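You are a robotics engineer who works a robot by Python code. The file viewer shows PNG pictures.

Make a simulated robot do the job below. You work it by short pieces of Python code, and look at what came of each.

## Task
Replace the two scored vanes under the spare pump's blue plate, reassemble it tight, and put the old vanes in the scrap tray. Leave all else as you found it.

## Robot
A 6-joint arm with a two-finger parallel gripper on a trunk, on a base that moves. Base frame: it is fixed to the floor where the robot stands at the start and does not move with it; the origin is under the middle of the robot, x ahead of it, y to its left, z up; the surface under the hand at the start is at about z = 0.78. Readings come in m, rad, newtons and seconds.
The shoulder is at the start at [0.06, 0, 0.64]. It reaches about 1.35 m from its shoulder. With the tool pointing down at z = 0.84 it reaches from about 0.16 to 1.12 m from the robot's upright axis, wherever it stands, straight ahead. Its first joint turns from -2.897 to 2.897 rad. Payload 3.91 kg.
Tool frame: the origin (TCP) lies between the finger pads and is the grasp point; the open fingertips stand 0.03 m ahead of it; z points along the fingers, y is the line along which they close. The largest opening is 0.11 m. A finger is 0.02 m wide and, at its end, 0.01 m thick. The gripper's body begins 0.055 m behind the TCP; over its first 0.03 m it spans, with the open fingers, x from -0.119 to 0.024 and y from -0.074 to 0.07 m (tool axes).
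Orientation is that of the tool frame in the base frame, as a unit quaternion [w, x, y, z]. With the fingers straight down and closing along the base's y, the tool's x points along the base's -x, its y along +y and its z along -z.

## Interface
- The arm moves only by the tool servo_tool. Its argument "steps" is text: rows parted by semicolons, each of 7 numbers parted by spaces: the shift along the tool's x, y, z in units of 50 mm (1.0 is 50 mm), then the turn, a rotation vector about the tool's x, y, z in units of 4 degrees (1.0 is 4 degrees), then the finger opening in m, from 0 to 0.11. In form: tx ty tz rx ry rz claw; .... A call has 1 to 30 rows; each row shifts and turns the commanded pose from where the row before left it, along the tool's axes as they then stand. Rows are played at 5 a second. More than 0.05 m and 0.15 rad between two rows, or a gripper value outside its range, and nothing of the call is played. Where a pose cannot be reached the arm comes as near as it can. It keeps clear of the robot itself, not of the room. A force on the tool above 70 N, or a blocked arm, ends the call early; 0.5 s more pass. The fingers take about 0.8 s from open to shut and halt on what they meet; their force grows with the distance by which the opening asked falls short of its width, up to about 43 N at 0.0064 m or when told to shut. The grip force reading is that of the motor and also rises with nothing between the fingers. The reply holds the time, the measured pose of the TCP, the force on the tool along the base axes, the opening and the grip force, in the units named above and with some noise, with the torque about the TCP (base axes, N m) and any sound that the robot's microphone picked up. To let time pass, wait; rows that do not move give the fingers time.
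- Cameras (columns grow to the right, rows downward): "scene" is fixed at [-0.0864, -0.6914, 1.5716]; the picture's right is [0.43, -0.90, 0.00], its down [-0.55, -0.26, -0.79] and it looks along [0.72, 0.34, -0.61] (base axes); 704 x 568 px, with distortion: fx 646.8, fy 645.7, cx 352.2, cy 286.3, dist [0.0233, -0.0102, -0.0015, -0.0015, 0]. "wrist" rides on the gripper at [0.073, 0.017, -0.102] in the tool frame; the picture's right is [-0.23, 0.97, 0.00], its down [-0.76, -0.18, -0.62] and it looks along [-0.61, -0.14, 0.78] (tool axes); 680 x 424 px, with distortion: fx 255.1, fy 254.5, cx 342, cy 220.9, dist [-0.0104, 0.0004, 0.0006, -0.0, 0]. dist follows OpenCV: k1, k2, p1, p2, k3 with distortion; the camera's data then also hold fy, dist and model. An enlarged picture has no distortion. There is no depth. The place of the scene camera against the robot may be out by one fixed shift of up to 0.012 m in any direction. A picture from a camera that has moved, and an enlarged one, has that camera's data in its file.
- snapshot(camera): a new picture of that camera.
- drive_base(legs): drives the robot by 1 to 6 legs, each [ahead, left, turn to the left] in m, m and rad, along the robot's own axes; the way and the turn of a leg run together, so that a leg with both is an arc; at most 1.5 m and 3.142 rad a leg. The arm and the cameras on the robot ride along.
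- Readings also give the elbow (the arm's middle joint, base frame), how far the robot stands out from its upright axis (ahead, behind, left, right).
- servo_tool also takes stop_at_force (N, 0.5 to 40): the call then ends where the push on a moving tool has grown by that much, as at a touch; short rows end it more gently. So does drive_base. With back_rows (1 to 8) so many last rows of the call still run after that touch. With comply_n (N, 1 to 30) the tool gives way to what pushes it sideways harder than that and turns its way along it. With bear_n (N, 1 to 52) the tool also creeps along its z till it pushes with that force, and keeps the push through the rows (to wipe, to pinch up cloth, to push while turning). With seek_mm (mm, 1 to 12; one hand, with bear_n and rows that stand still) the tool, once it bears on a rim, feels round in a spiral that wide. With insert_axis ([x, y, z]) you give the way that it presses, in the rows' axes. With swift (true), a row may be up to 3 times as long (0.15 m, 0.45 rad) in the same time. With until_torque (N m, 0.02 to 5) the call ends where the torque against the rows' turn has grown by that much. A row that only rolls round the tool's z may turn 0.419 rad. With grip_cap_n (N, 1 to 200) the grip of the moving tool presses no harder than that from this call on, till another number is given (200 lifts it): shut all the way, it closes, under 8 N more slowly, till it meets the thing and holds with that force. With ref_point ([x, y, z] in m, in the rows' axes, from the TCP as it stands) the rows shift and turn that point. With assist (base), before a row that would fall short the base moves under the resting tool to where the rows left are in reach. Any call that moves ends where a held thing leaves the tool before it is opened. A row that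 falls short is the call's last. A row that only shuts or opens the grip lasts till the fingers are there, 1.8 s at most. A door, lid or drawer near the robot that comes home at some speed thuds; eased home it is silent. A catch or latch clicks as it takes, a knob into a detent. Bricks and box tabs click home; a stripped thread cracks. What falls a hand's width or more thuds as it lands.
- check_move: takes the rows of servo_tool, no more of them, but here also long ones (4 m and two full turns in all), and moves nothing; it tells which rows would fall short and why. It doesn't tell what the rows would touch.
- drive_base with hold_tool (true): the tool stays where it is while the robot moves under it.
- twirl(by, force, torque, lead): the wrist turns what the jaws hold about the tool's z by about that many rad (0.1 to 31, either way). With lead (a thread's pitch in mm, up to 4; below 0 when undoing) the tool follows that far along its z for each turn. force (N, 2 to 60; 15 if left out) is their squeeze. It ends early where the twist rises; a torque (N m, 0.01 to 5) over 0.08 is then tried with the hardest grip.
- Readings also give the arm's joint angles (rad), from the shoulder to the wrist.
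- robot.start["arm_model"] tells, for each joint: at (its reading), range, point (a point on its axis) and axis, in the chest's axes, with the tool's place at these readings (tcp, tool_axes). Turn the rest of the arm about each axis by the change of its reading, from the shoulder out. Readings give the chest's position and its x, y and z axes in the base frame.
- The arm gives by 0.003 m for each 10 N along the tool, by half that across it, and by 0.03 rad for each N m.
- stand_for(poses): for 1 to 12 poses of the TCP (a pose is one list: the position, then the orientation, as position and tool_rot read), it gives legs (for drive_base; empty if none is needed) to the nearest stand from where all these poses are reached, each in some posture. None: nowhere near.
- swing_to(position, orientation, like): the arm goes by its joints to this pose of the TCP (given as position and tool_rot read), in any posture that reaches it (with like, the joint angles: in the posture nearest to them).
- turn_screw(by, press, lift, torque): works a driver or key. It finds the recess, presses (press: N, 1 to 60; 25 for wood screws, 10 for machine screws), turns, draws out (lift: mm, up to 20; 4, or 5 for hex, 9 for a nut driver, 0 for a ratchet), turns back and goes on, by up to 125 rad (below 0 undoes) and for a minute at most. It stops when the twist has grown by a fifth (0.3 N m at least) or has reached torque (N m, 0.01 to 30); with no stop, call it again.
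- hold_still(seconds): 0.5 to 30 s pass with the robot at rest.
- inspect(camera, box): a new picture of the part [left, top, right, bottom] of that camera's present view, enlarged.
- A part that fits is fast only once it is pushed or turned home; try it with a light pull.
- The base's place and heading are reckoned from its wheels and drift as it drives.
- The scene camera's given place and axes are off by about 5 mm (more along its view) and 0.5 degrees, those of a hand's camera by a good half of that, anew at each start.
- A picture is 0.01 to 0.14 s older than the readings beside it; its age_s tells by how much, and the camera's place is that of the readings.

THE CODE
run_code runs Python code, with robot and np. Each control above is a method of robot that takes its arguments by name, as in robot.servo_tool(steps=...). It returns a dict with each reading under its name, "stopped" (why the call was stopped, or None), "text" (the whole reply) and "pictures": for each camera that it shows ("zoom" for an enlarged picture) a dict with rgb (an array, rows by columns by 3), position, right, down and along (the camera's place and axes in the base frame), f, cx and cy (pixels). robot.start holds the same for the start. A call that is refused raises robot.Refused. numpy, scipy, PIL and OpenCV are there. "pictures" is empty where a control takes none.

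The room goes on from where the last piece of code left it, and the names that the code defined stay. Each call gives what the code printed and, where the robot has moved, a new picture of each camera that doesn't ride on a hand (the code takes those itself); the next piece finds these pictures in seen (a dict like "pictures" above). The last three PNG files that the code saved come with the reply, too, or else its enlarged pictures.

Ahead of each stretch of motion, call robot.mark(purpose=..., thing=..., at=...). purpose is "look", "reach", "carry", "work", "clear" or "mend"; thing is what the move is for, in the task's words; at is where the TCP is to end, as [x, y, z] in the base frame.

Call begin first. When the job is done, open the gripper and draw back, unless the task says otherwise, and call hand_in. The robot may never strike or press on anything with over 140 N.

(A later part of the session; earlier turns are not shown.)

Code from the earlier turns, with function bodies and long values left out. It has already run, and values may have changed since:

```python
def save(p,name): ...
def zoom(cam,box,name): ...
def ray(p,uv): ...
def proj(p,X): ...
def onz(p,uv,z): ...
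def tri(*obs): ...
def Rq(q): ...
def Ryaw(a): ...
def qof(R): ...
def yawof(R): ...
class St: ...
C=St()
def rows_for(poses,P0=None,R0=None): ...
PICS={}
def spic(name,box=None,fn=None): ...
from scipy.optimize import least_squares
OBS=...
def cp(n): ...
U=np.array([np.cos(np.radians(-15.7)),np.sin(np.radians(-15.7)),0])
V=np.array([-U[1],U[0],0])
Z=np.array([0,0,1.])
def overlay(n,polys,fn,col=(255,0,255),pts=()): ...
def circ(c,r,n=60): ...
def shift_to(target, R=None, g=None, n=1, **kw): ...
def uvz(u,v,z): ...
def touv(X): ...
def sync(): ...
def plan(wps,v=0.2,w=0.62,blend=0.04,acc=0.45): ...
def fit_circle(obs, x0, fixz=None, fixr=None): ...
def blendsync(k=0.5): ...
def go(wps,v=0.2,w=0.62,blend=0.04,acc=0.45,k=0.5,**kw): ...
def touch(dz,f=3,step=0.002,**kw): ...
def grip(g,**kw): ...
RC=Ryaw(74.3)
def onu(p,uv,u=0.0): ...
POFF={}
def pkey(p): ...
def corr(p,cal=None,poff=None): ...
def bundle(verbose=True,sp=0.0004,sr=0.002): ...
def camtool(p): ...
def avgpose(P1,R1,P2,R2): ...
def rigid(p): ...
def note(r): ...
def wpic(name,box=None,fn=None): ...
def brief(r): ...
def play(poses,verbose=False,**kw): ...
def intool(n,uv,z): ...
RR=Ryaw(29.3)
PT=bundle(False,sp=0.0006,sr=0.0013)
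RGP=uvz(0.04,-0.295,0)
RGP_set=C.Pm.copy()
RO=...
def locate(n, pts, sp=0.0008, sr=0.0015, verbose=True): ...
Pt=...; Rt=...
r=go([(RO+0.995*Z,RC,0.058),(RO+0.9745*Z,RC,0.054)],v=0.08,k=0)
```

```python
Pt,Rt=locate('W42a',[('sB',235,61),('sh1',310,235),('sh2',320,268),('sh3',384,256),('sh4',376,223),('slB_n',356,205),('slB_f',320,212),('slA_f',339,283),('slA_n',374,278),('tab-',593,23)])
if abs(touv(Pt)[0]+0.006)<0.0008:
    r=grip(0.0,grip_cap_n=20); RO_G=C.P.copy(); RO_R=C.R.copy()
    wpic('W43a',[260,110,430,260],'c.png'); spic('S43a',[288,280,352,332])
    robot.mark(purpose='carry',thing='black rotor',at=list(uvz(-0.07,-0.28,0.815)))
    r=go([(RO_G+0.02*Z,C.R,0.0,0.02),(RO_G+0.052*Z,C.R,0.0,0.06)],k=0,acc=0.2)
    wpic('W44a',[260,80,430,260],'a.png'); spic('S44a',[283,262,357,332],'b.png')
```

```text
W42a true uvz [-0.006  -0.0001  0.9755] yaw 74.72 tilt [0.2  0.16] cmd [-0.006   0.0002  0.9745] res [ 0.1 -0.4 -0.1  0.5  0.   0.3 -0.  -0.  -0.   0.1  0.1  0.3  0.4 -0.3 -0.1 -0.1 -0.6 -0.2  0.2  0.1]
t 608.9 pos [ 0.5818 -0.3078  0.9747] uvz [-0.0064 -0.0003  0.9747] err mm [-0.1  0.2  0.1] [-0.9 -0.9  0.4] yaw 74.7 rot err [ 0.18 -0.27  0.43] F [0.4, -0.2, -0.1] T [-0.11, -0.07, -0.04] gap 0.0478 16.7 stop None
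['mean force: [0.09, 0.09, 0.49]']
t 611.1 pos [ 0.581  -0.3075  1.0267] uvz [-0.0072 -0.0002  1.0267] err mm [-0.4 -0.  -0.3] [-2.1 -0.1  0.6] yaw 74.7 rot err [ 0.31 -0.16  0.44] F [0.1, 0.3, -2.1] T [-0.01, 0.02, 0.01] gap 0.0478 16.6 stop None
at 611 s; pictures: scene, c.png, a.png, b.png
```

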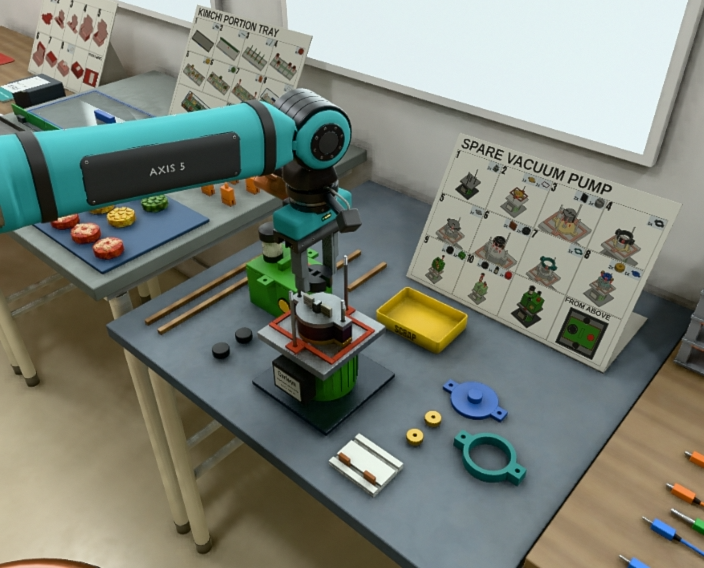

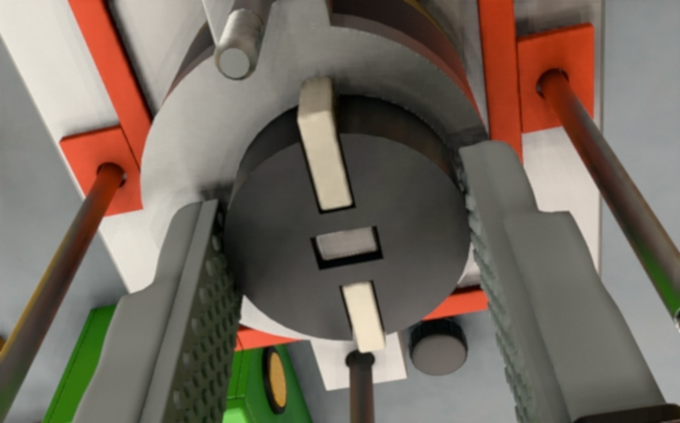

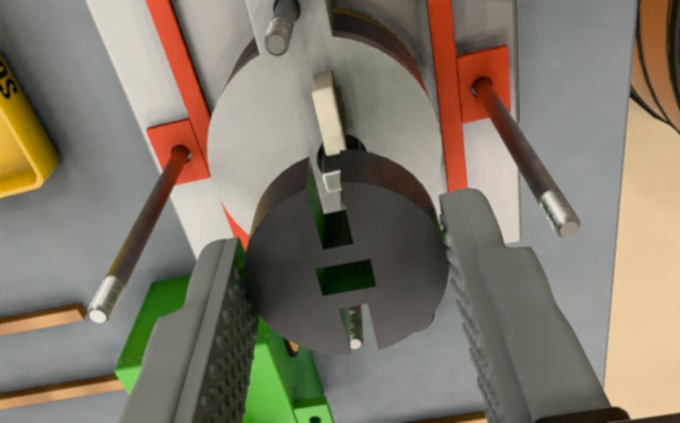

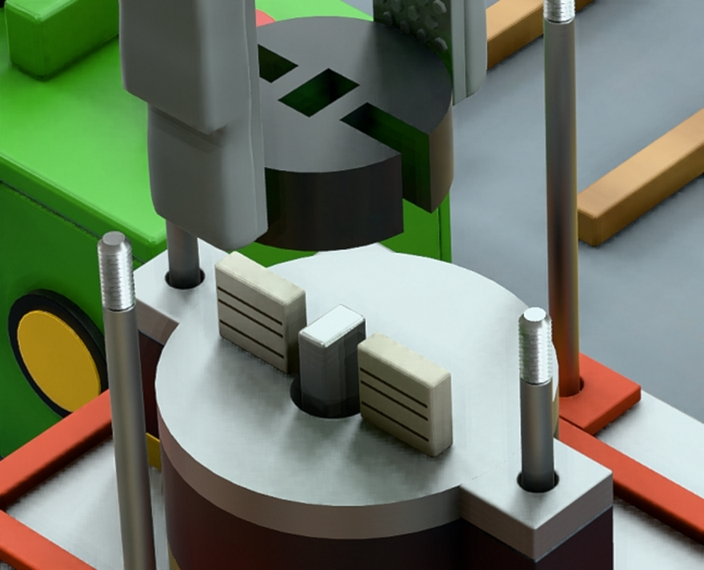

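```python
ROP=uvz(-0.07,-0.285,0)
r=go([(uvz(-0.006,-0.13,1.03),RC,0.0),(ROP+0.95*Z,RC,0.0),(ROP+0.86*Z,RC,0.0),(ROP+0.822*Z,RC,0.0,0.08)],v=0.18,acc=0.35,blend=0.05,k=0.3)
r=touch(0.015,f=4,step=0.0015); ROP_set=C.Pm.copy(); wpic('W45a',[260,110,430,260])
if r['stopped']:
    robot.mark(purpose='clear',thing='black rotor',at=list(ROP_set+0.05*Z))
    r=grip(0.06); wpic('W46a',[260,110,430,260],'c.png')
    VB=uvz(-0.006,-0.0186,0); VA=uvz(-0.006,0.0186,0)
    robot.mark(purpose='reach',thing='first scored vane',at=list(VB+0.975*Z))
    r=go([(ROP_set+0.06*Z,RC,0.06),(uvz(-0.02,-0.17,1.035),RC,0.04),(VB+1.04*Z,RC,0.024),(VB+0.998*Z,RC,0.024)],blend=0.035)
    wpic('W47a',[270,105,430,235],'a.png'); spic('S47a',[288,280,352,332],'b.png')
```

```text
t 614.7 pos [ 0.4445 -0.5662  0.8212] uvz [-0.0686 -0.2862  0.8212] err mm [ 0.9 -1.6 -0.3] [ 1.2 -1.5 -1.3] yaw 74.7 rot err [ 0.28 -0.16  0.42] F [-0.1, 1.0, -2.5] T [-0.01, 0.0, -0.02] gap 0.0478 16.8 stop None
t 616.7 pos [ 0.4447 -0.5652  0.8153] uvz [-0.0686 -0.2852  0.8153] err mm [ 1.2 -0.2  7.5] [ 1.3 -1.   9. ] yaw 74.8 rot err [ 0.27 -0.21  0.45] F [0.1, -0.5, -0.9] T [-0.01, -0.04, -0.04] gap 0.0478 16.7 stop stopped in row 8: the force on the tool changed by as much as was asked; the commanded pose now lies on the row's line, as far along as the tool got
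t 617.3 pos [ 0.4442 -0.5655  0.8148] uvz [-0.069  -0.2857  0.8148] err mm [ 0.7 -0.5 -1.3] [ 0.8 -1.3  0.3] yaw 74.8 rot err [ 0.29 -0.18  0.45] F [-0.2, 0.2, 0.3] T [0.0, 0.0, 0.01] gap 0.0598 0.0 stop None
['mean force: [0.1, -0.34, -0.37]']
t 620.6 pos [ 0.5781 -0.3248  0.998 ] uvz [-0.0053 -0.0177  0.998 ] err mm [ 1.1  0.9 -0.4] [0.8 0.5 0.5] yaw 74.1 rot err [-0.2  -0.1  -0.24] F [-0.5, 0.0, -0.9] T [0.0, -0.01, -0.01] gap 0.0245 0.1 stop None
at 621 s; pictures: scene, c.png, a.png, b.png
```

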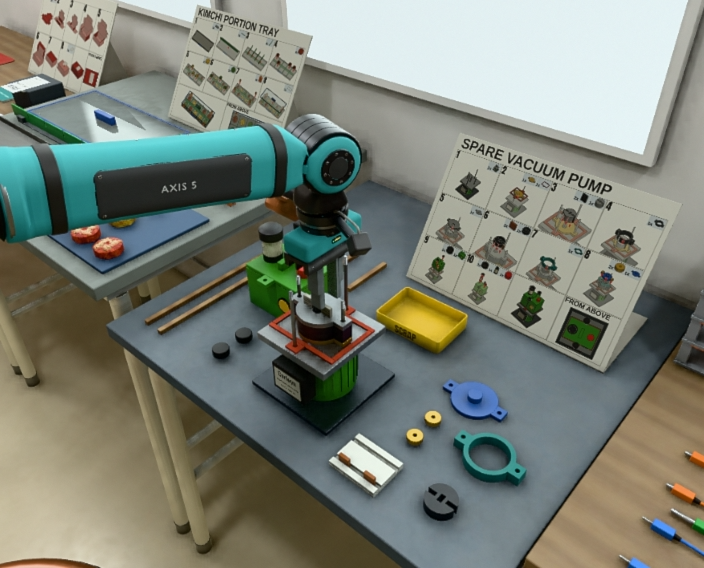

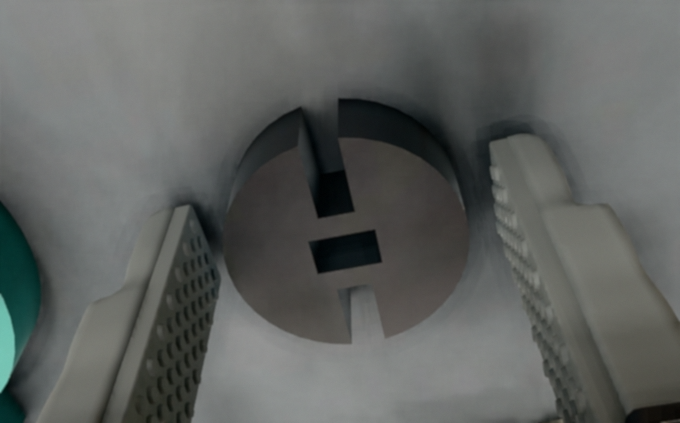

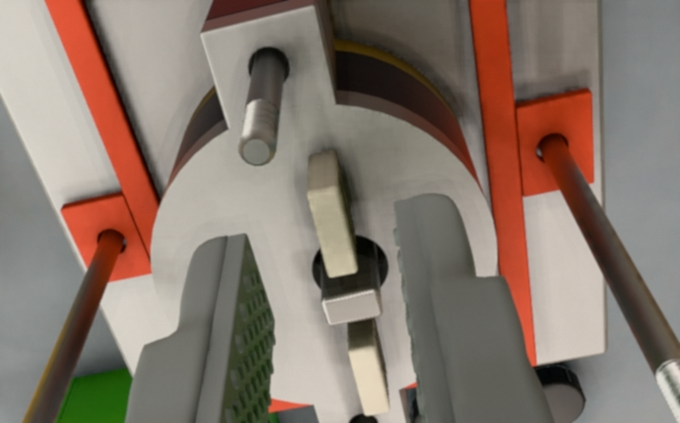

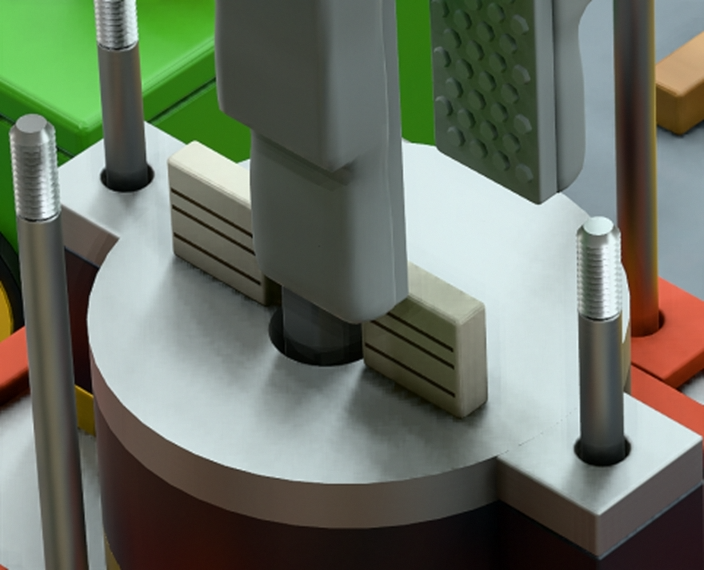

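```python
Pt,Rt=locate('W47a',[('sB',256,152),('tab-',590,88),('fl+',606,351)])
for nm,w,s in [('f-',(322,300),(365,319)),('n-',(376,289),(322,348)),('n+',(382,314),(300,331)),('f+',(329,324),(343,304))]:
    X,e=tri((cp('W47a'),w),(cp('S44a'),s)); print(nm,touv(X),e)
for nm,w,s in [('n+',(240,144),(467,260)),('f+',(180,161),(541,190)),('f-',(110,61),(692,259)),('n-',(187,34),(620,331))]:
    X,e=tri((cp('W14'),w),(cp('Sb'),s)); print('tray',nm,touv(X),e)
```

```text
W47a true uvz [-0.0057 -0.0181  0.9978] yaw 74.05 tilt [ 0.13 -0.16] cmd [-0.006  -0.0186  0.998 ] res [-0.2 -0.4  0.5  0.8 -0.1 -0.7]
f- [-0.0004 -0.0029  0.9552] [0.0001, 0.0001]
n- [-0.0117 -0.0027  0.9549] [0.0, 0.0]
n+ [-0.0118  0.0027  0.9562] [0.0, 0.0]
f+ [-0.0006  0.0025  0.9561] [0.0001, 0.0001]
tray n+ [0.1749 0.0337 0.7975] [0.0022, 0.0022]
tray f+ [0.2716 0.0353 0.808 ] [0.0007, 0.0007]
tray f- [ 0.2711 -0.1034  0.8131] [0.0001, 0.0001]
tray n- [ 0.1681 -0.107   0.8119] [0.0045, 0.0045]
at 621 s; pictures: none, as the robot has not moved
```

```python
C.P=Pt.copy()
r=go([(VB-0.001*V+0.9755*Z,RC,0.016)],v=0.08,k=0)
r=grip(0.0,grip_cap_n=12); wpic('W48a',[290,130,410,230],'c.png')
T1=uvz(0.222,-0.06,0)
if 0.003<r['finger_gap']<0.008:
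    robot.mark(purpose='carry',thing='first scored vane to the scrap tray',at=list(T1+0.818*Z))
    r=go([(C.P*[1,1,0]+1.04*Z,RC,0.0,0.12),(uvz(0.13,-0.06,1.04),RC,0.0),(T1+0.95*Z,RC,0.0),(T1+0.86*Z,RC,0.0),(T1+0.828*Z,RC,0.0,0.1)],blend=0.03,k=0.3)
    wpic('W49',None,'a.png'); spic('S49a',[360,260,480,360],'b.png')
```

```text
t 621.6 pos [ 0.576  -0.3282  0.975 ] uvz [-0.0064 -0.0215  0.975 ] err mm [-0.3 -1.5 -0.3] [-1.5 -2.1 -0.6] yaw 74.1 rot err [-0.12 -0.06 -0.17] F [-0.3, -0.3, 0.1] T [-0.01, -0.02, -0.04] gap 0.0154 0.1 stop None
t 622.6 pos [ 0.5758 -0.328   0.9753] uvz [-0.0067 -0.0214  0.9753] err mm [-0.5 -1.2  0. ] [-1.8 -1.9 -0.4] yaw 74.0 rot err [-0.01  0.1  -0.25] F [0.6, 0.0, 0.6] T [-0.01, 0.0, -0.03] gap 0.0052 8.3 stop None
['mean force: [-0.02, -0.03, 0.12]']
t 626.1 pos [ 0.7857 -0.4273  0.827 ] uvz [ 0.2223 -0.0602  0.827 ] err mm [ 0.2  0.1 -1.2] [ 0.2 -0.7 -0.7] yaw 74.0 rot err [ 0.01  0.21 -0.3 ] F [0.5, -0.3, -0.6] T [0.01, -0.03, 0.06] gap 0.0052 8.1 stop None
at 626 s; pictures: scene, c.png, a.png, b.png
```

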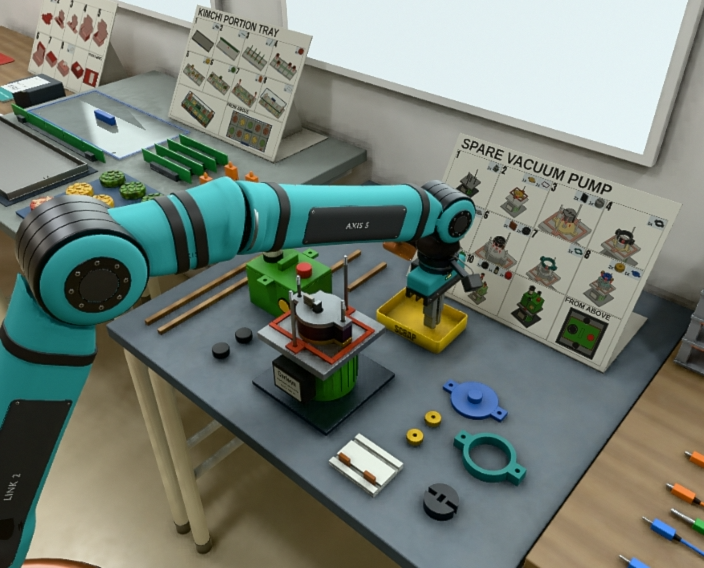

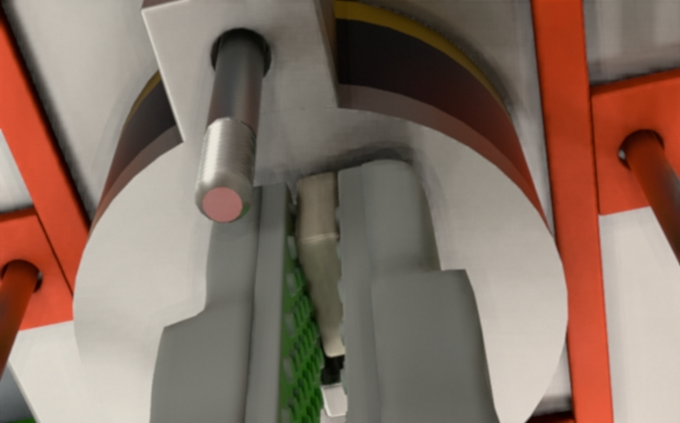

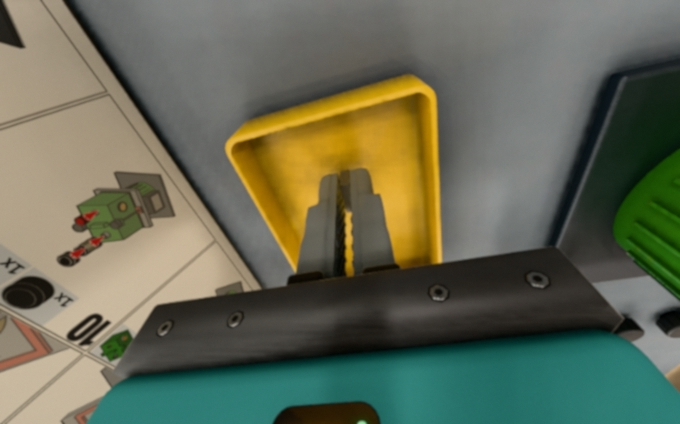

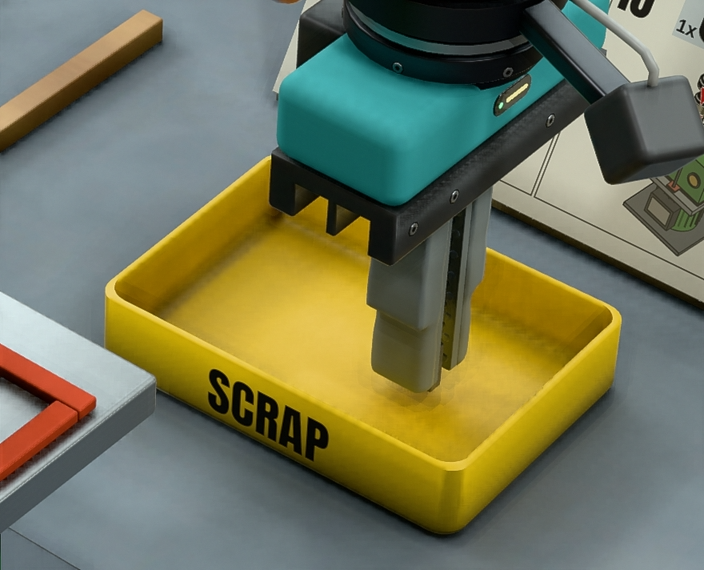

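```python
r=touch(0.016,f=2,step=0.0015); T1_set=C.Pm.copy()
robot.mark(purpose='clear',thing='first scored vane',at=list(T1_set+0.05*Z))
r=grip(0.024); wpic('W50a',[270,105,430,235],'c.png')
robot.mark(purpose='reach',thing='second scored vane',at=list(VA+0.9755*Z))
r=go([(T1_set*[1,1,0]+0.97*Z,RC,0.024),(uvz(0.12,-0.02,1.055),RC,0.024),(VA+0.001*V+1.055*Z,RC,0.024),(VA+0.001*V+0.9755*Z,RC,0.02,0.1)],blend=0.03)
wpic('W51a',[270,75,430,235],'a.png'); spic('S51a',[288,280,352,332],'b.png')
```

```text
t 628.0 pos [ 0.7868 -0.4283  0.8212] uvz [ 0.2236 -0.0609  0.8212] err mm [ 1.2 -0.7  9. ] [ 1.4 -1.9  9.4] yaw 74.0 rot err [ 0.07  0.17 -0.26] F [-1.1, 0.2, 0.2] T [0.0, 0.03, -0.01] gap 0.0052 7.8 stop stopped in row 7: the force on the tool changed by as much as was asked; the commanded pose now lies on the row's line, as far along as the tool got
t 628.9 pos [ 0.7871 -0.4284  0.8209] uvz [ 0.2239 -0.0609  0.8209] err mm [ 2.3 -1.5 -0.4] [ 0.9 -1.3 -0.2] yaw 74.0 rot err [ 0.09  0.2  -0.26] F [-0.2, 0.3, 0.6] T [-0.01, 0.03, -0.01] gap 0.0245 0.0 stop None
['mean force: [-0.21, -0.16, 0.03]']
t 633.3 pos [ 0.5858 -0.2879  0.9761] uvz [-0.0079  0.0199  0.9761] err mm [-1.2  0.5  0.7] [-2.2  1.1  0.6] yaw 74.6 rot err [0.09 0.02 0.34] F [0.2, 0.5, 0.3] T [-0.02, -0.01, -0.01] gap 0.0199 0.0 stop None
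at 633 s; pictures: scene, c.png, a.png, b.png
```

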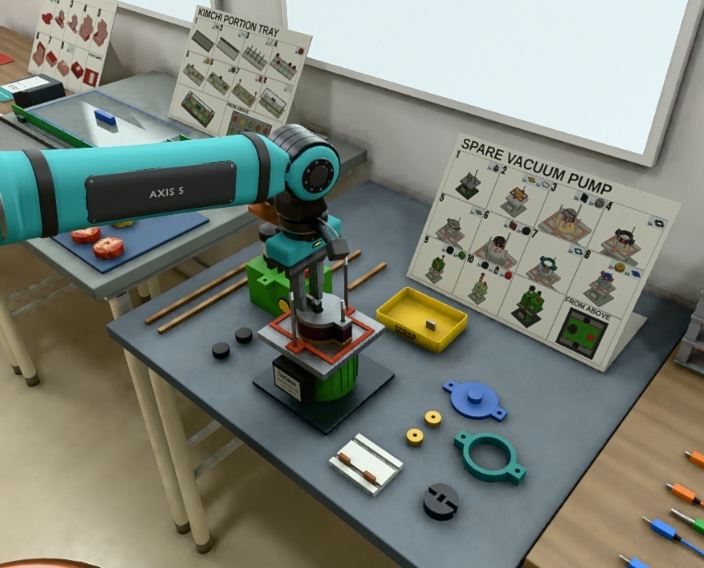

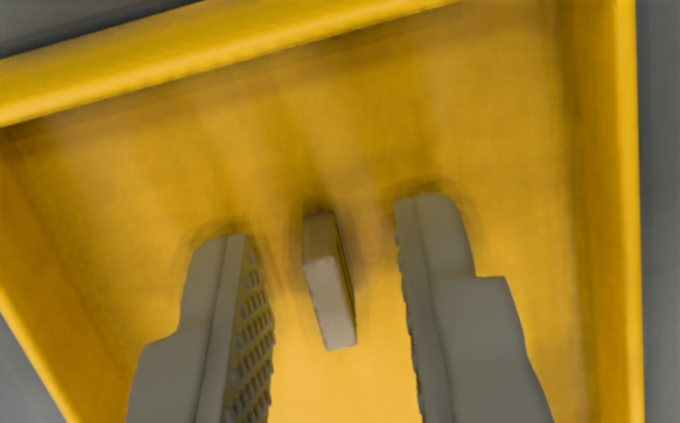

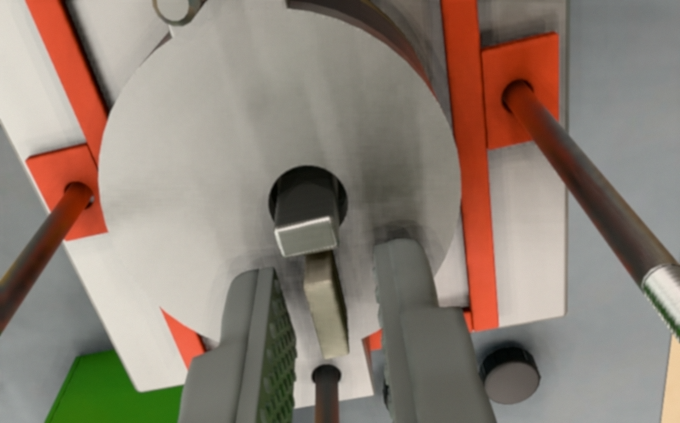

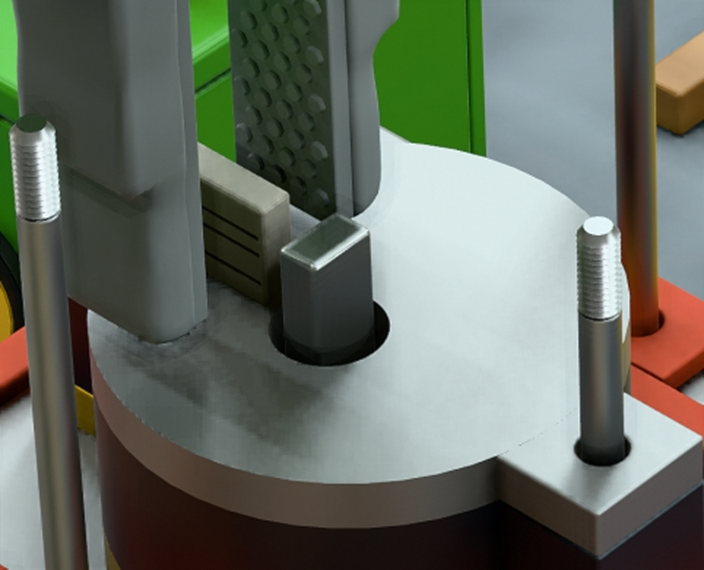

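```python
r=play([(C.P+0.0008*U,C.R,0.0)],grip_cap_n=12)
T2=uvz(0.222,-0.01,0)
if 0.003<r['finger_gap']<0.008:
    robot.mark(purpose='carry',thing='second scored vane to the scrap tray',at=list(T2+0.821*Z))
    r=go([(C.P*[1,1,0]+1.055*Z,RC,0.0,0.12),(uvz(0.13,0.01,1.05),RC,0.0),(T2+0.95*Z,RC,0.0),(T2+0.86*Z,RC,0.0),(T2+0.828*Z,RC,0.0,0.1)],blend=0.03,k=0.3)
    r=touch(0.013,f=2,step=0.0015); T2_set=C.Pm.copy()
    robot.mark(purpose='clear',thing='second scored vane',at=list(T2_set+0.05*Z))
    r=grip(0.024); wpic('W52a',[250,55,450,235],'c.png')
    robot.mark(purpose='reach',thing='black rotor',at=list(ROP_set))
    RO_T=(ROP_set*[1,1,0])
    r=go([(T2_set*[1,1,0]+0.90*Z,RC,0.024),(uvz(0.20,-0.20,0.92),RC,0.045),(uvz(0.05,-0.285,0.91),RC,0.06),(RO_T+0.89*Z,RC,0.06),(RO_T+0.845*Z,RC,0.06)],blend=0.05)
    wpic('W53a',[260,90,430,240],'a.png'); spic('S53a',[360,260,480,360],'b.png')
```

```text
t 635.0 pos [ 0.5877 -0.2888  0.9756] uvz [-0.0058  0.0196  0.9756] err mm [-1.1 -0.4  0. ] [-0.   0.6  0.2] yaw 74.6 rot err [0.02 0.13 0.35] F [0.4, 0.8, 0.2] T [-0.02, 0.02, 0.02] gap 0.0053 15.1 stop None
t 638.8 pos [ 0.799  -0.3786  0.8286] uvz [ 0.2219 -0.0097  0.8286] err mm [0.4 0.8 0.6] [-0.5 -0.2  0.6] yaw 74.1 rot err [-0.05 -0.32 -0.16] F [0.2, -0.4, 0.0] T [-0.01, 0.0, -0.03] gap 0.0053 14.7 stop None
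t 641.1 pos [ 0.7983 -0.3786  0.8191] uvz [ 0.2213 -0.0099  0.8191] err mm [-0.6  0.5  4. ] [-0.7  0.1  4.2] yaw 74.1 rot err [-0.02 -0.29 -0.18] F [-0.9, 0.2, 0.3] T [0.04, 0.02, 0.02] gap 0.0053 14.8 stop stopped in row 9: the force on the tool changed by as much as was asked; the commanded pose now lies on the row's line, as far along as the tool got
t 641.7 pos [ 0.7983 -0.3789  0.8188] uvz [ 0.2213 -0.0102  0.8188] err mm [-0.6  0.2 -0.4] [-0.7 -0.1 -0.2] yaw 74.1 rot err [ 0.02 -0.18 -0.18] F [-0.6, 1.3, -0.1] T [-0.01, 0.0, 0.0] gap 0.0242 0.1 stop None
['mean force: [0.24, 0.2, 0.1]']
t 645.6 pos [ 0.4445 -0.5661  0.8447] uvz [-0.0686 -0.2861  0.8447] err mm [ 0.3 -1.  -1.1] [-0.6 -0.7  0.5] yaw 74.7 rot err [0.18 0.01 0.38] F [-0.1, 1.3, -0.2] T [0.03, 0.01, 0.03] gap 0.0601 0.1 stop None
at 646 s; pictures: scene, c.png, a.png, b.png
```

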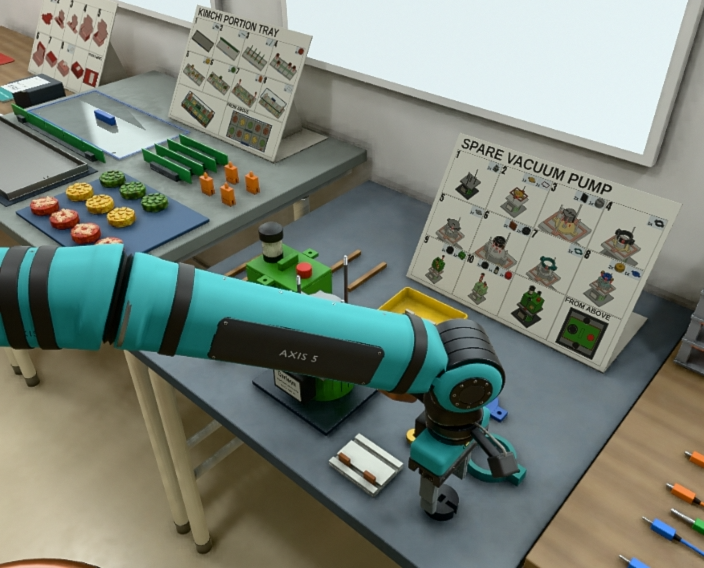

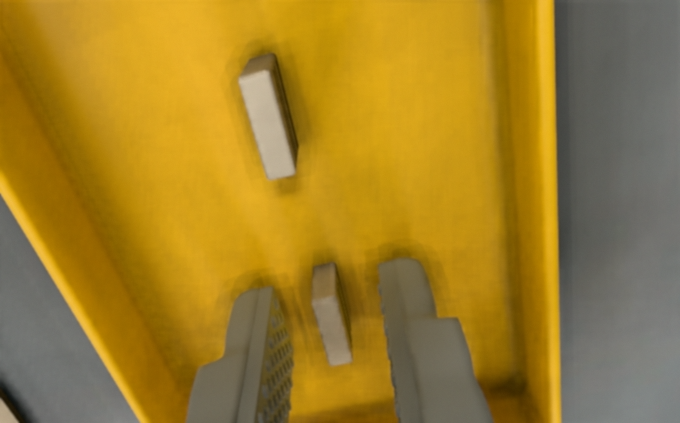

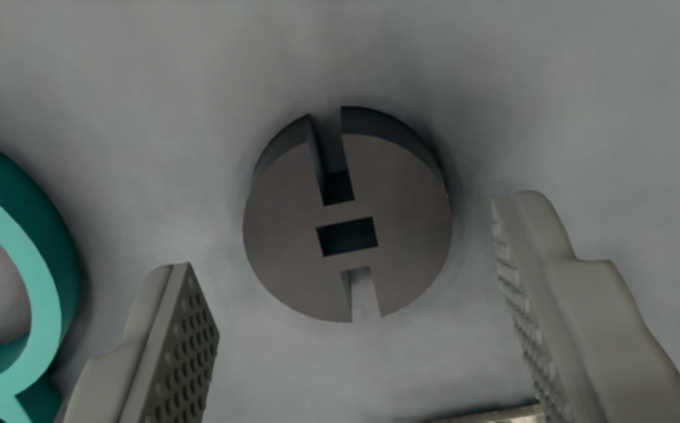

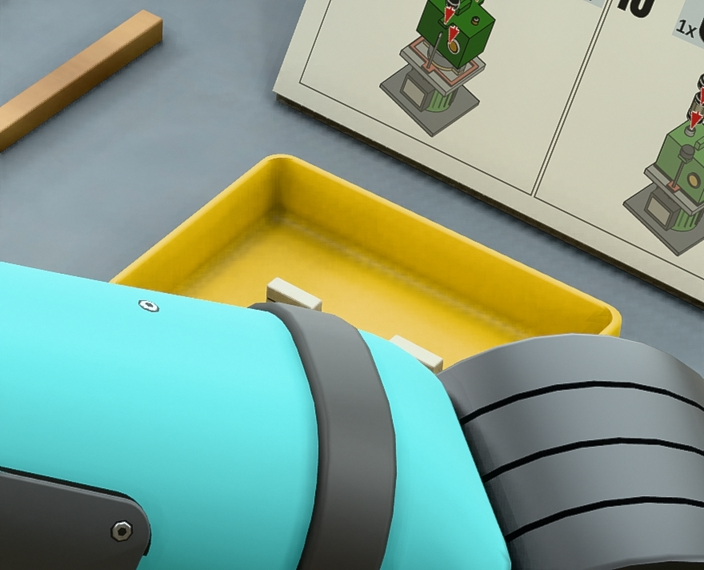

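```python
def rect(n,pts,z):
    X=np.array([touv(onz(cp(n),uv,z)) for uv in pts]); e=(X[0]-X[1])+(X[3]-X[2])
    return X.mean(0),np.degrees(np.arctan2(e[1],e[0])),np.linalg.norm(X[0]-X[1]),np.linalg.norm(X[1]-X[2])
c,a,l1,l2=rect('W53a',[(315,227),(373,216),(379,247),(324,257)],0.7978); print(c,a,l1,l2)
print(rect('W46a',[(308,242),(376,229),(382,262),(318,274)],0.7978), touv(cp('W46a')['P']))
C.P=cp('W53a')['P'].copy()
tg=uvz(c[0],c[1],0)
r=go([(tg+0.83*Z,C.R,0.06),(tg+0.815*Z,C.R,0.055)],v=0.08,k=0)
r=grip(0.0,grip_cap_n=25)
wpic('W54a',[260,110,430,260],'a.png'); save(PICS['W43a'],'b.png')
```

```text
[-0.0689 -0.2846  0.7978] -0.9501373607091773 0.013251573582939755 0.007961289296604578
(array([-0.0687, -0.2848,  0.7978]), np.float64(0.33543745102244976), np.float64(0.013285845593252854), np.float64(0.007739802992522034)) [-0.069  -0.2857  0.8148]
t 647.3 pos [ 0.4447 -0.5648  0.8153] uvz [-0.0688 -0.2849  0.8153] err mm [ 0.3 -0.8  0.3] [-0.2  0.1  0.2] yaw 74.7 rot err [-0.07 -0.11  0.4 ] F [-0.4, 1.0, -0.7] T [0.0, 0.02, 0.01] gap 0.0558 0.1 stop None
t 647.8 pos [ 0.445  -0.5648  0.8148] uvz [-0.0685 -0.2847  0.8148] err mm [ 0.6 -0.7 -0.1] [ 0.1  0.2 -0.3] yaw 74.7 rot err [-0.03  0.02  0.4 ] F [-0.4, 0.3, 0.2] T [0.0, 0.02, -0.01] gap 0.0476 16.1 stop None
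['mean force: [-0.2, 0.24, 0.12]']
at 648 s; pictures: scene, a.png, b.png
```

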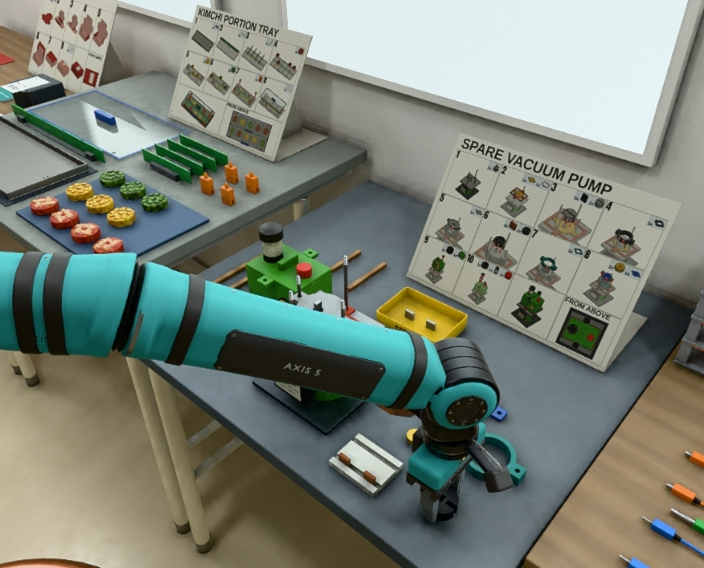

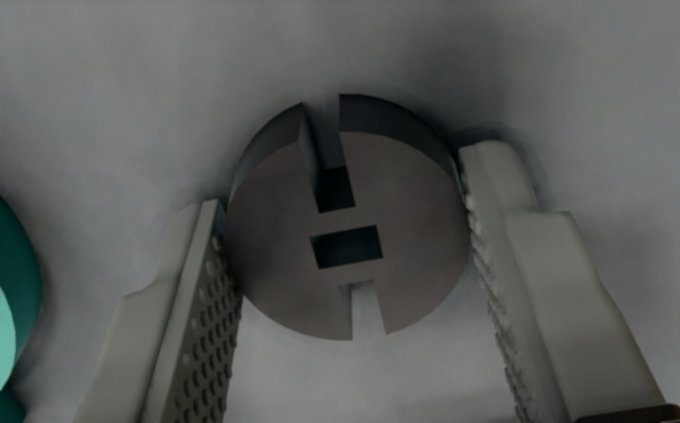

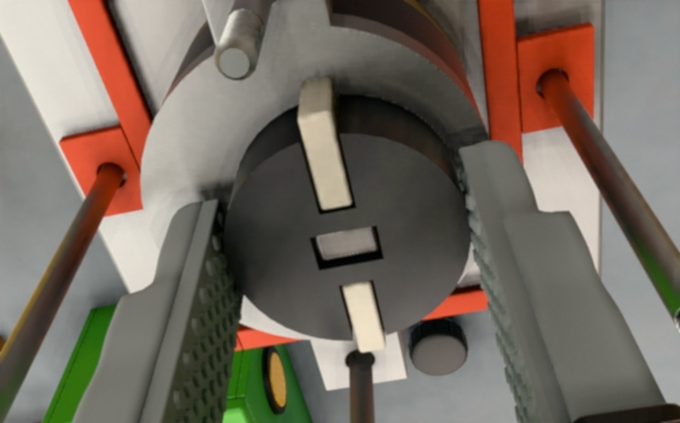

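```python
robot.mark(purpose='carry',thing='black rotor onto its shaft',at=list(RO+0.975*Z))
r=go([(C.P*[1,1,0]+0.93*Z,RC,0.0),(uvz(-0.006,-0.15,1.035),RC,0.0),(RO+1.03*Z,RC,0.0),(RO+0.997*Z,RC,0.0,0.06)],v=0.18,acc=0.35,blend=0.03,k=0.3)
wpic('W55a',[260,90,440,250],'a.png'); spic('S55a',[288,280,352,332],'b.png')
OBS['tab2-']=[('W41a',42,181),('W42a',60,139),('W47a',61,206),('W51a',26,159),('W43a',60,139),('W44a',146,128),('S38a',545,346)]
OBS['tab-']+=[('W41a',563,57),('W42a',593,23),('W47a',590,88),('W51a',558,32),('W43a',593,23),('W44a',509,45)]
OBS['sB']+=[('W41a',220,63),('W42a',235,61),('W43a',234,63),('W47a',256,152),('W44a',275,45),('W51a',173,6),('S51a',598,226)]
OBS['stud1']+=[('W41a',660,333),('W44a',569,230)]; OBS['stud2']+=[('W44a',97,316)]; OBS['sA']+=[('W44a',356,344)]
OBS['fl+']+=[('W47a',606,351),('W51a',565,313),('W44a',520,241)]
OBS['gB_fo']=[('W47a',200,33),('S47a',702,438),('W48a',142,9)]; OBS['sB']+=[('W48a',221,204)]
for k,w in zip(['sh1','sh2','sh3','sh4'],[(288,250),(298,283),(358,270),(350,236)]): OBS[k].append(('W41a',*w))
for k,w in zip(['sh1','sh2','sh3','sh4'],[(310,235),(320,268),(384,256),(376,223)]): OBS[k].append(('W42a',*w))
OBS['shaft_f-']=[('W47a',322,300),('W51a',275,229),('S51a',370,232)]; OBS['shaft_n-']=[('W47a',376,289),('W51a',331,216),('S51a',311,272)]
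OBS['shaft_n+']=[('W47a',382,314),('W51a',338,246),('S51a',280,251)]; OBS['shaft_f+']=[('W47a',329,324),('W51a',283,258),('S51a',338,212)]
PT=bundle(False,sp=0.0006,sr=0.0013)
for k in PT:
    if k.startswith(('sh','sA','sB','stud','tab','gB')): print(k,touv(PT[k]))
for n in ['W41a','W42a','W43a','W44a','W47a','W48a','W51a']: print(n,touv(cp(n)['P']),touv(PICS[n]['Pc']))
```

```text
t 651.7 pos [ 0.5827 -0.3073  0.9964] uvz [-0.0057  0.0004  0.9964] err mm [ 0.5 -0.3 -0.3] [ 0.3  0.5 -0.9] yaw 74.1 rot err [ 0.09  0.07 -0.15] F [-0.5, 0.0, -1.3] T [0.01, 0.0, 0.0] gap 0.0471 25.1 stop None
wrist [-2.2093 -2.4114  1.2209] [-0.1005 -0.2689 -0.104 ] sd [0.2625 0.5173 0.6518] [0.0873 0.0896 0.0736]
scene [-0.7108  4.2769  7.5618] [ 0.2665 -0.3717  0.2328]
tool [ 23.1266  45.8849  25.2124 -64.2472  -0.0808   9.4971   0.8831  29.8365]
rms 0.4934321449936055 [(('knob2', 'S2a'), array([-0.5,  4. ]))]
tab- [-0.0682 -0.0116  0.9   ]
tab+ [-0.0677  0.012   0.9   ]
stud1 [-0.058   0.0003  1.0057]
stud2 [ 0.0579 -0.0003  1.0059]
sA [-0.0002  0.0458  0.9786]
sB [-0.0002 -0.0458  0.9781]
sh1 [ 0.0005 -0.0038  0.9571]
sh2 [0.0002 0.0039 0.9575]
sh3 [-0.0127  0.0038  0.9574]
sh4 [-0.0125 -0.0037  0.957 ]
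tab2- [ 0.0668 -0.0125  0.9018]
gB_fo [ 0.0104 -0.0547  0.9393]
shaft_f- [-0.0005 -0.003   0.9552]
shaft_n- [-0.0117 -0.0027  0.9546]
shaft_n+ [-0.0118  0.0032  0.9553]
shaft_f+ [-0.0006  0.003   0.9556]
W41a [-0.0074  0.0005  1.0144] [-0.006   0.0002  1.015 ]
W42a [-0.0061 -0.0002  0.9754] [-0.006   0.0002  0.9745]
W43a [-0.0062 -0.0002  0.9751] [-0.006   0.0002  0.9745]
W44a [-0.0066 -0.0006  1.0266] [-0.006   0.0002  1.0265]
W47a [-0.0058 -0.0181  0.9977] [-0.006  -0.0186  0.998 ]
W48a [-0.0061 -0.0207  0.9757] [-0.006  -0.0196  0.9755]
W51a [-0.0073  0.019   0.9757] [-0.006   0.0196  0.9755]
at 652 s; pictures: scene, a.png, b.png
```

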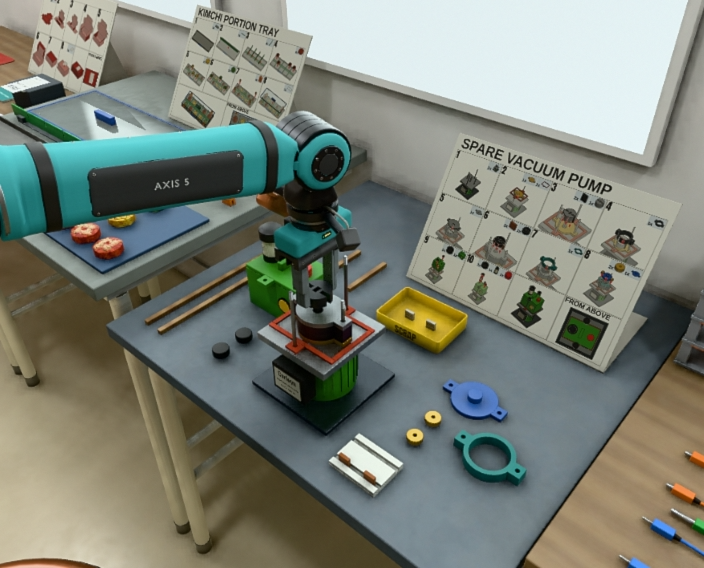

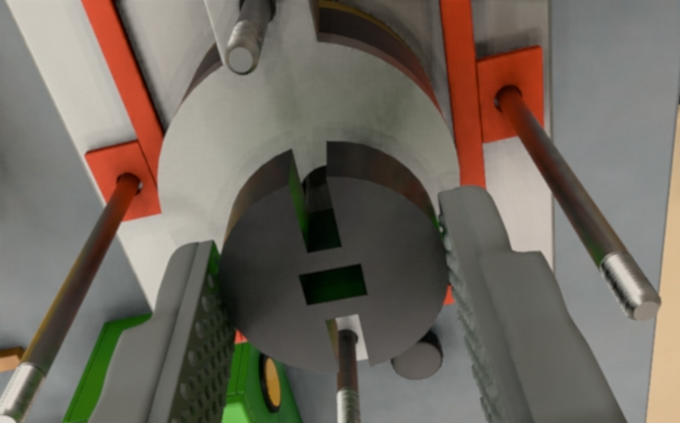

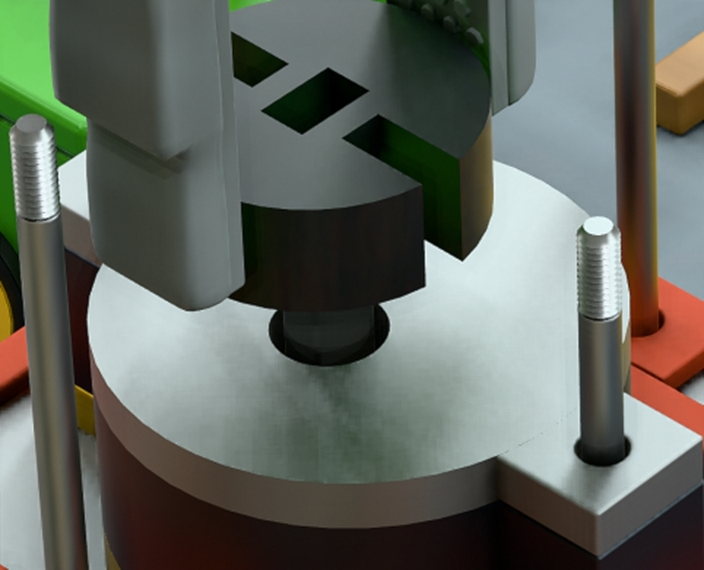

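```python
Pt,Rt=locate('W55a',[('sB',240,60),('stud1',646,309),('tab-',542,45),('tab2-',84,154)])
X=np.array([touv(tri((cp('W55a'),w),(cp('S55a'),s))[0]) for w,s in [((298,275),(369,91)),((307,305),(328,68)),((368,294),(261,111)),((360,264),(302,133))]]); print(X,X.mean(0))
print([tri((cp('W55a'),w),(cp('S55a'),s))[1] for w,s in [((298,275),(369,91)),((307,305),(328,68)),((368,294),(261,111)),((360,264),(302,133))]])
print(np.mean([touv(PT['shaft_'+k]) for k in ['f-','n-','n+','f+']],0), np.mean([touv(PT['sh%d'%k]) for k in (1,2,3,4)],0))
```

```text
W55a true uvz [-0.0056  0.001   0.9964] yaw 74.13 tilt [-0.12  0.04] cmd [-0.006   0.0002  0.997 ] res [ 0.1  0.1 -0.1  0.7 -0.3 -0.2  0.5 -0.7]
[[ 0.0009 -0.0028  0.9787]
 [ 0.0009  0.0049  0.9788]
 [-0.0123  0.0049  0.979 ]
 [-0.012  -0.0026  0.9789]] [-0.0056  0.0011  0.9789]
[[0.0, 0.0], [0.0001, 0.0001], [0.0, 0.0], [0.0, 0.0]]
[-0.0062  0.0001  0.9552] [-0.0061  0.0001  0.9573]
at 652 s; pictures: none, as the robot has not moved
```

```python
d=-0.0005*U-0.0010*V
P0=C.P.copy()
poses=[(P0+d*0.6-0.002*Z,C.R,0.0),(P0+d-0.004*Z,C.R,0.0)]
r=play(poses)
wpic('W56a',[260,90,440,250],'a.png'); spic('S56a',[288,280,352,332],'b.png')
```

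```text
t 652.6 pos [ 0.5819 -0.3087  0.9932] uvz [-0.006  -0.0011  0.9932] err mm [ 1.2 -0.6 -0.1] [-0.5 -0.3  0.5] yaw 74.1 rot err [ 0.07  0.07 -0.17] F [-0.1, -0.6, -2.8] T [-0.02, 0.0, -0.01] gap 0.0471 25.2 stop None
at 653 s; pictures: scene, a.png, b.png
```

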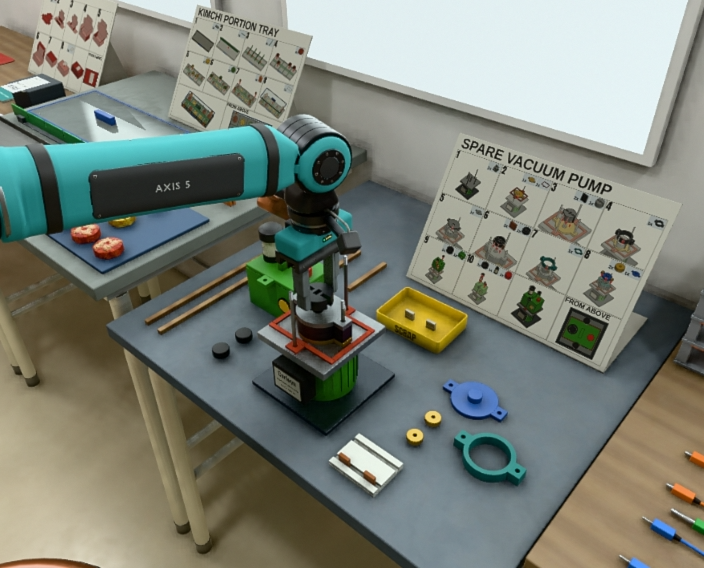

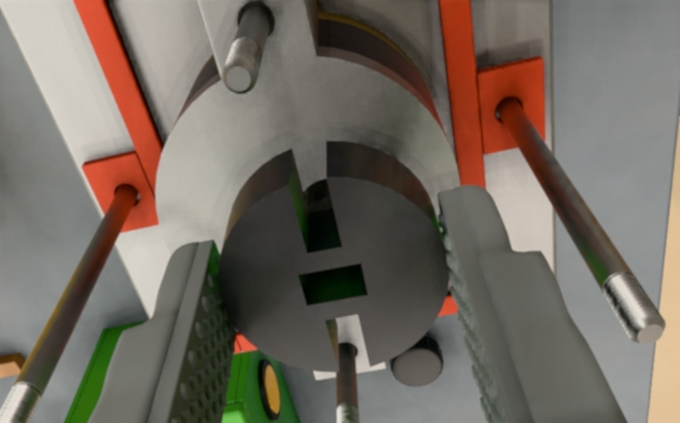

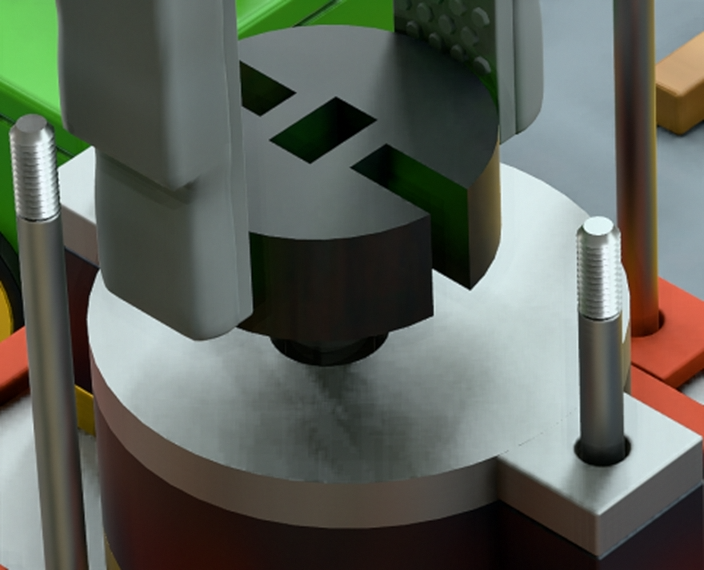

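```python
Pt,Rt=locate('W56a',[('sB',237,79),('stud1',651,334),('tab-',543,57),('tab2-',82,164)])
X=np.array([touv(tri((cp('W56a'),w),(cp('S56a'),s))[0]) for w,s in [((298,275),(377,120)),((307,305),(336,96)),((368,294),(269,140)),((360,264),(310,163))]]); print(X.mean(0))
```

```text
W56a true uvz [-0.0063 -0.0008  0.9926] yaw 74.14 tilt [-0.09  0.04] cmd [-0.0065 -0.0008  0.993 ] res [ 0.5  0.2 -0.6 -0.   0.2 -0.5  0.1  0.2]
[-0.0063 -0.0009  0.9752]
at 653 s; pictures: none, as the robot has not moved
```

```python
P0=C.P.copy(); d=0.0005*V+0.0001*U
poses=[(P0+d-0.001*Z,C.R,0.0)]+[(P0+d-(0.001+0.0015*(i+1))*Z,C.R,0.0) for i in range(14)]
r=play(poses,stop_at_force=5)
wpic('W57a',[260,110,430,260],'a.png'); spic('S57a',[288,280,352,332],'b.png')
```

```text
t 656.2 pos [ 0.5823 -0.3072  0.9754] uvz [-0.0061  0.0004  0.9754] err mm [0.7 0.3 3.9] [0.3 0.9 4.9] yaw 74.2 rot err [ 0.02  0.08 -0.12] F [0.7, -0.2, 0.1] T [-0.02, -0.05, -0.01] gap 0.0471 25.0 stop stopped in row 15: the force on the tool changed by as much as was asked; the commanded pose now lies on the row's line, as far along as the tool got
at 656 s; pictures: scene, a.png, b.png
```

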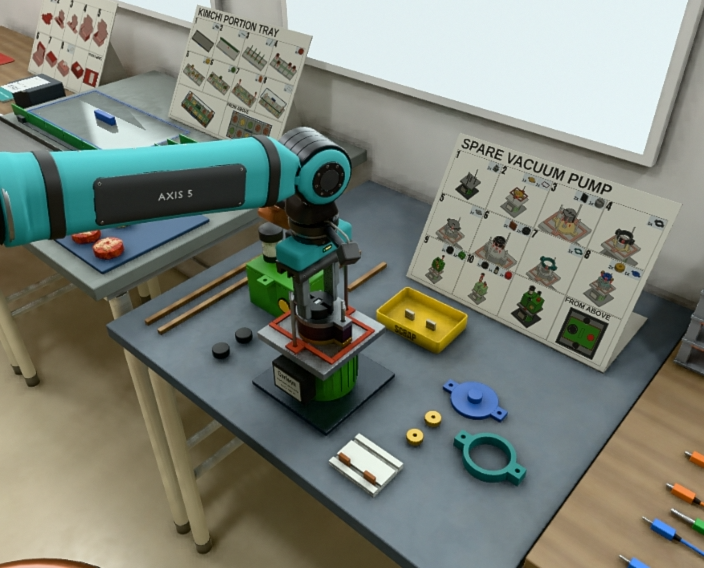

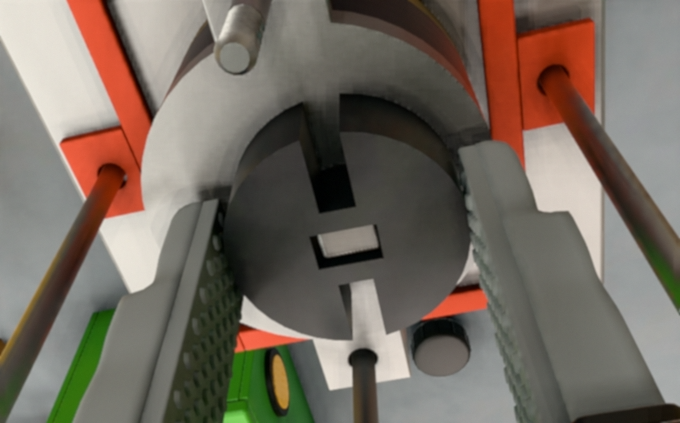

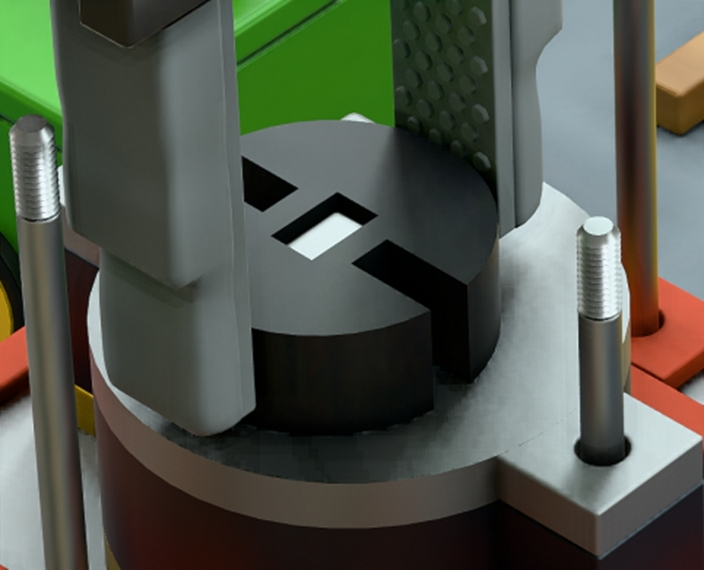

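```python
spic('Sv',[330,445,385,490],'a.png')
for nm,obs in [('v1 n+',[('W1d',388,137),('Sh',156,228),('W0b',385,118)]),('v1 f-',[('W1d',334,171),('Sh',237,259),('W0b',338,133)]),('v1 f+',[('W1d',396,155),('Sh',175,214),('W0b',394,137)]),('v2 n+',[('W1d',232,178),('Sh',324,349),('W0b',240,110)]),('v2 f-',[('W1d',182,215),('Sh',409,382),('W0b',198,126)]),('v2 f+',[('W1d',242,198),('Sh',341,335),('W0b',251,129)])]:
    X,e=tri(*[(cp(n),(u,v)) for n,u,v in obs]); print(nm,touv(X),e)
```

```text
v1 n+ [-0.1079 -0.1315  0.8027] [0.0009, 0.0006, 0.0003]
v1 f- [-0.1031 -0.1502  0.8031] [0.0002, 0.0002, 0.0001]
v1 f+ [-0.1027 -0.1317  0.8026] [0.0002, 0.0001, 0.0]
v2 n+ [-0.1084 -0.1793  0.8032] [0.0003, 0.0003, 0.0003]
v2 f- [-0.1031 -0.198   0.8028] [0.0001, 0.0001, 0.0001]
v2 f+ [-0.1031 -0.1795  0.8029] [0.0003, 0.0003, 0.0004]
at 656 s; pictures: a.png
```

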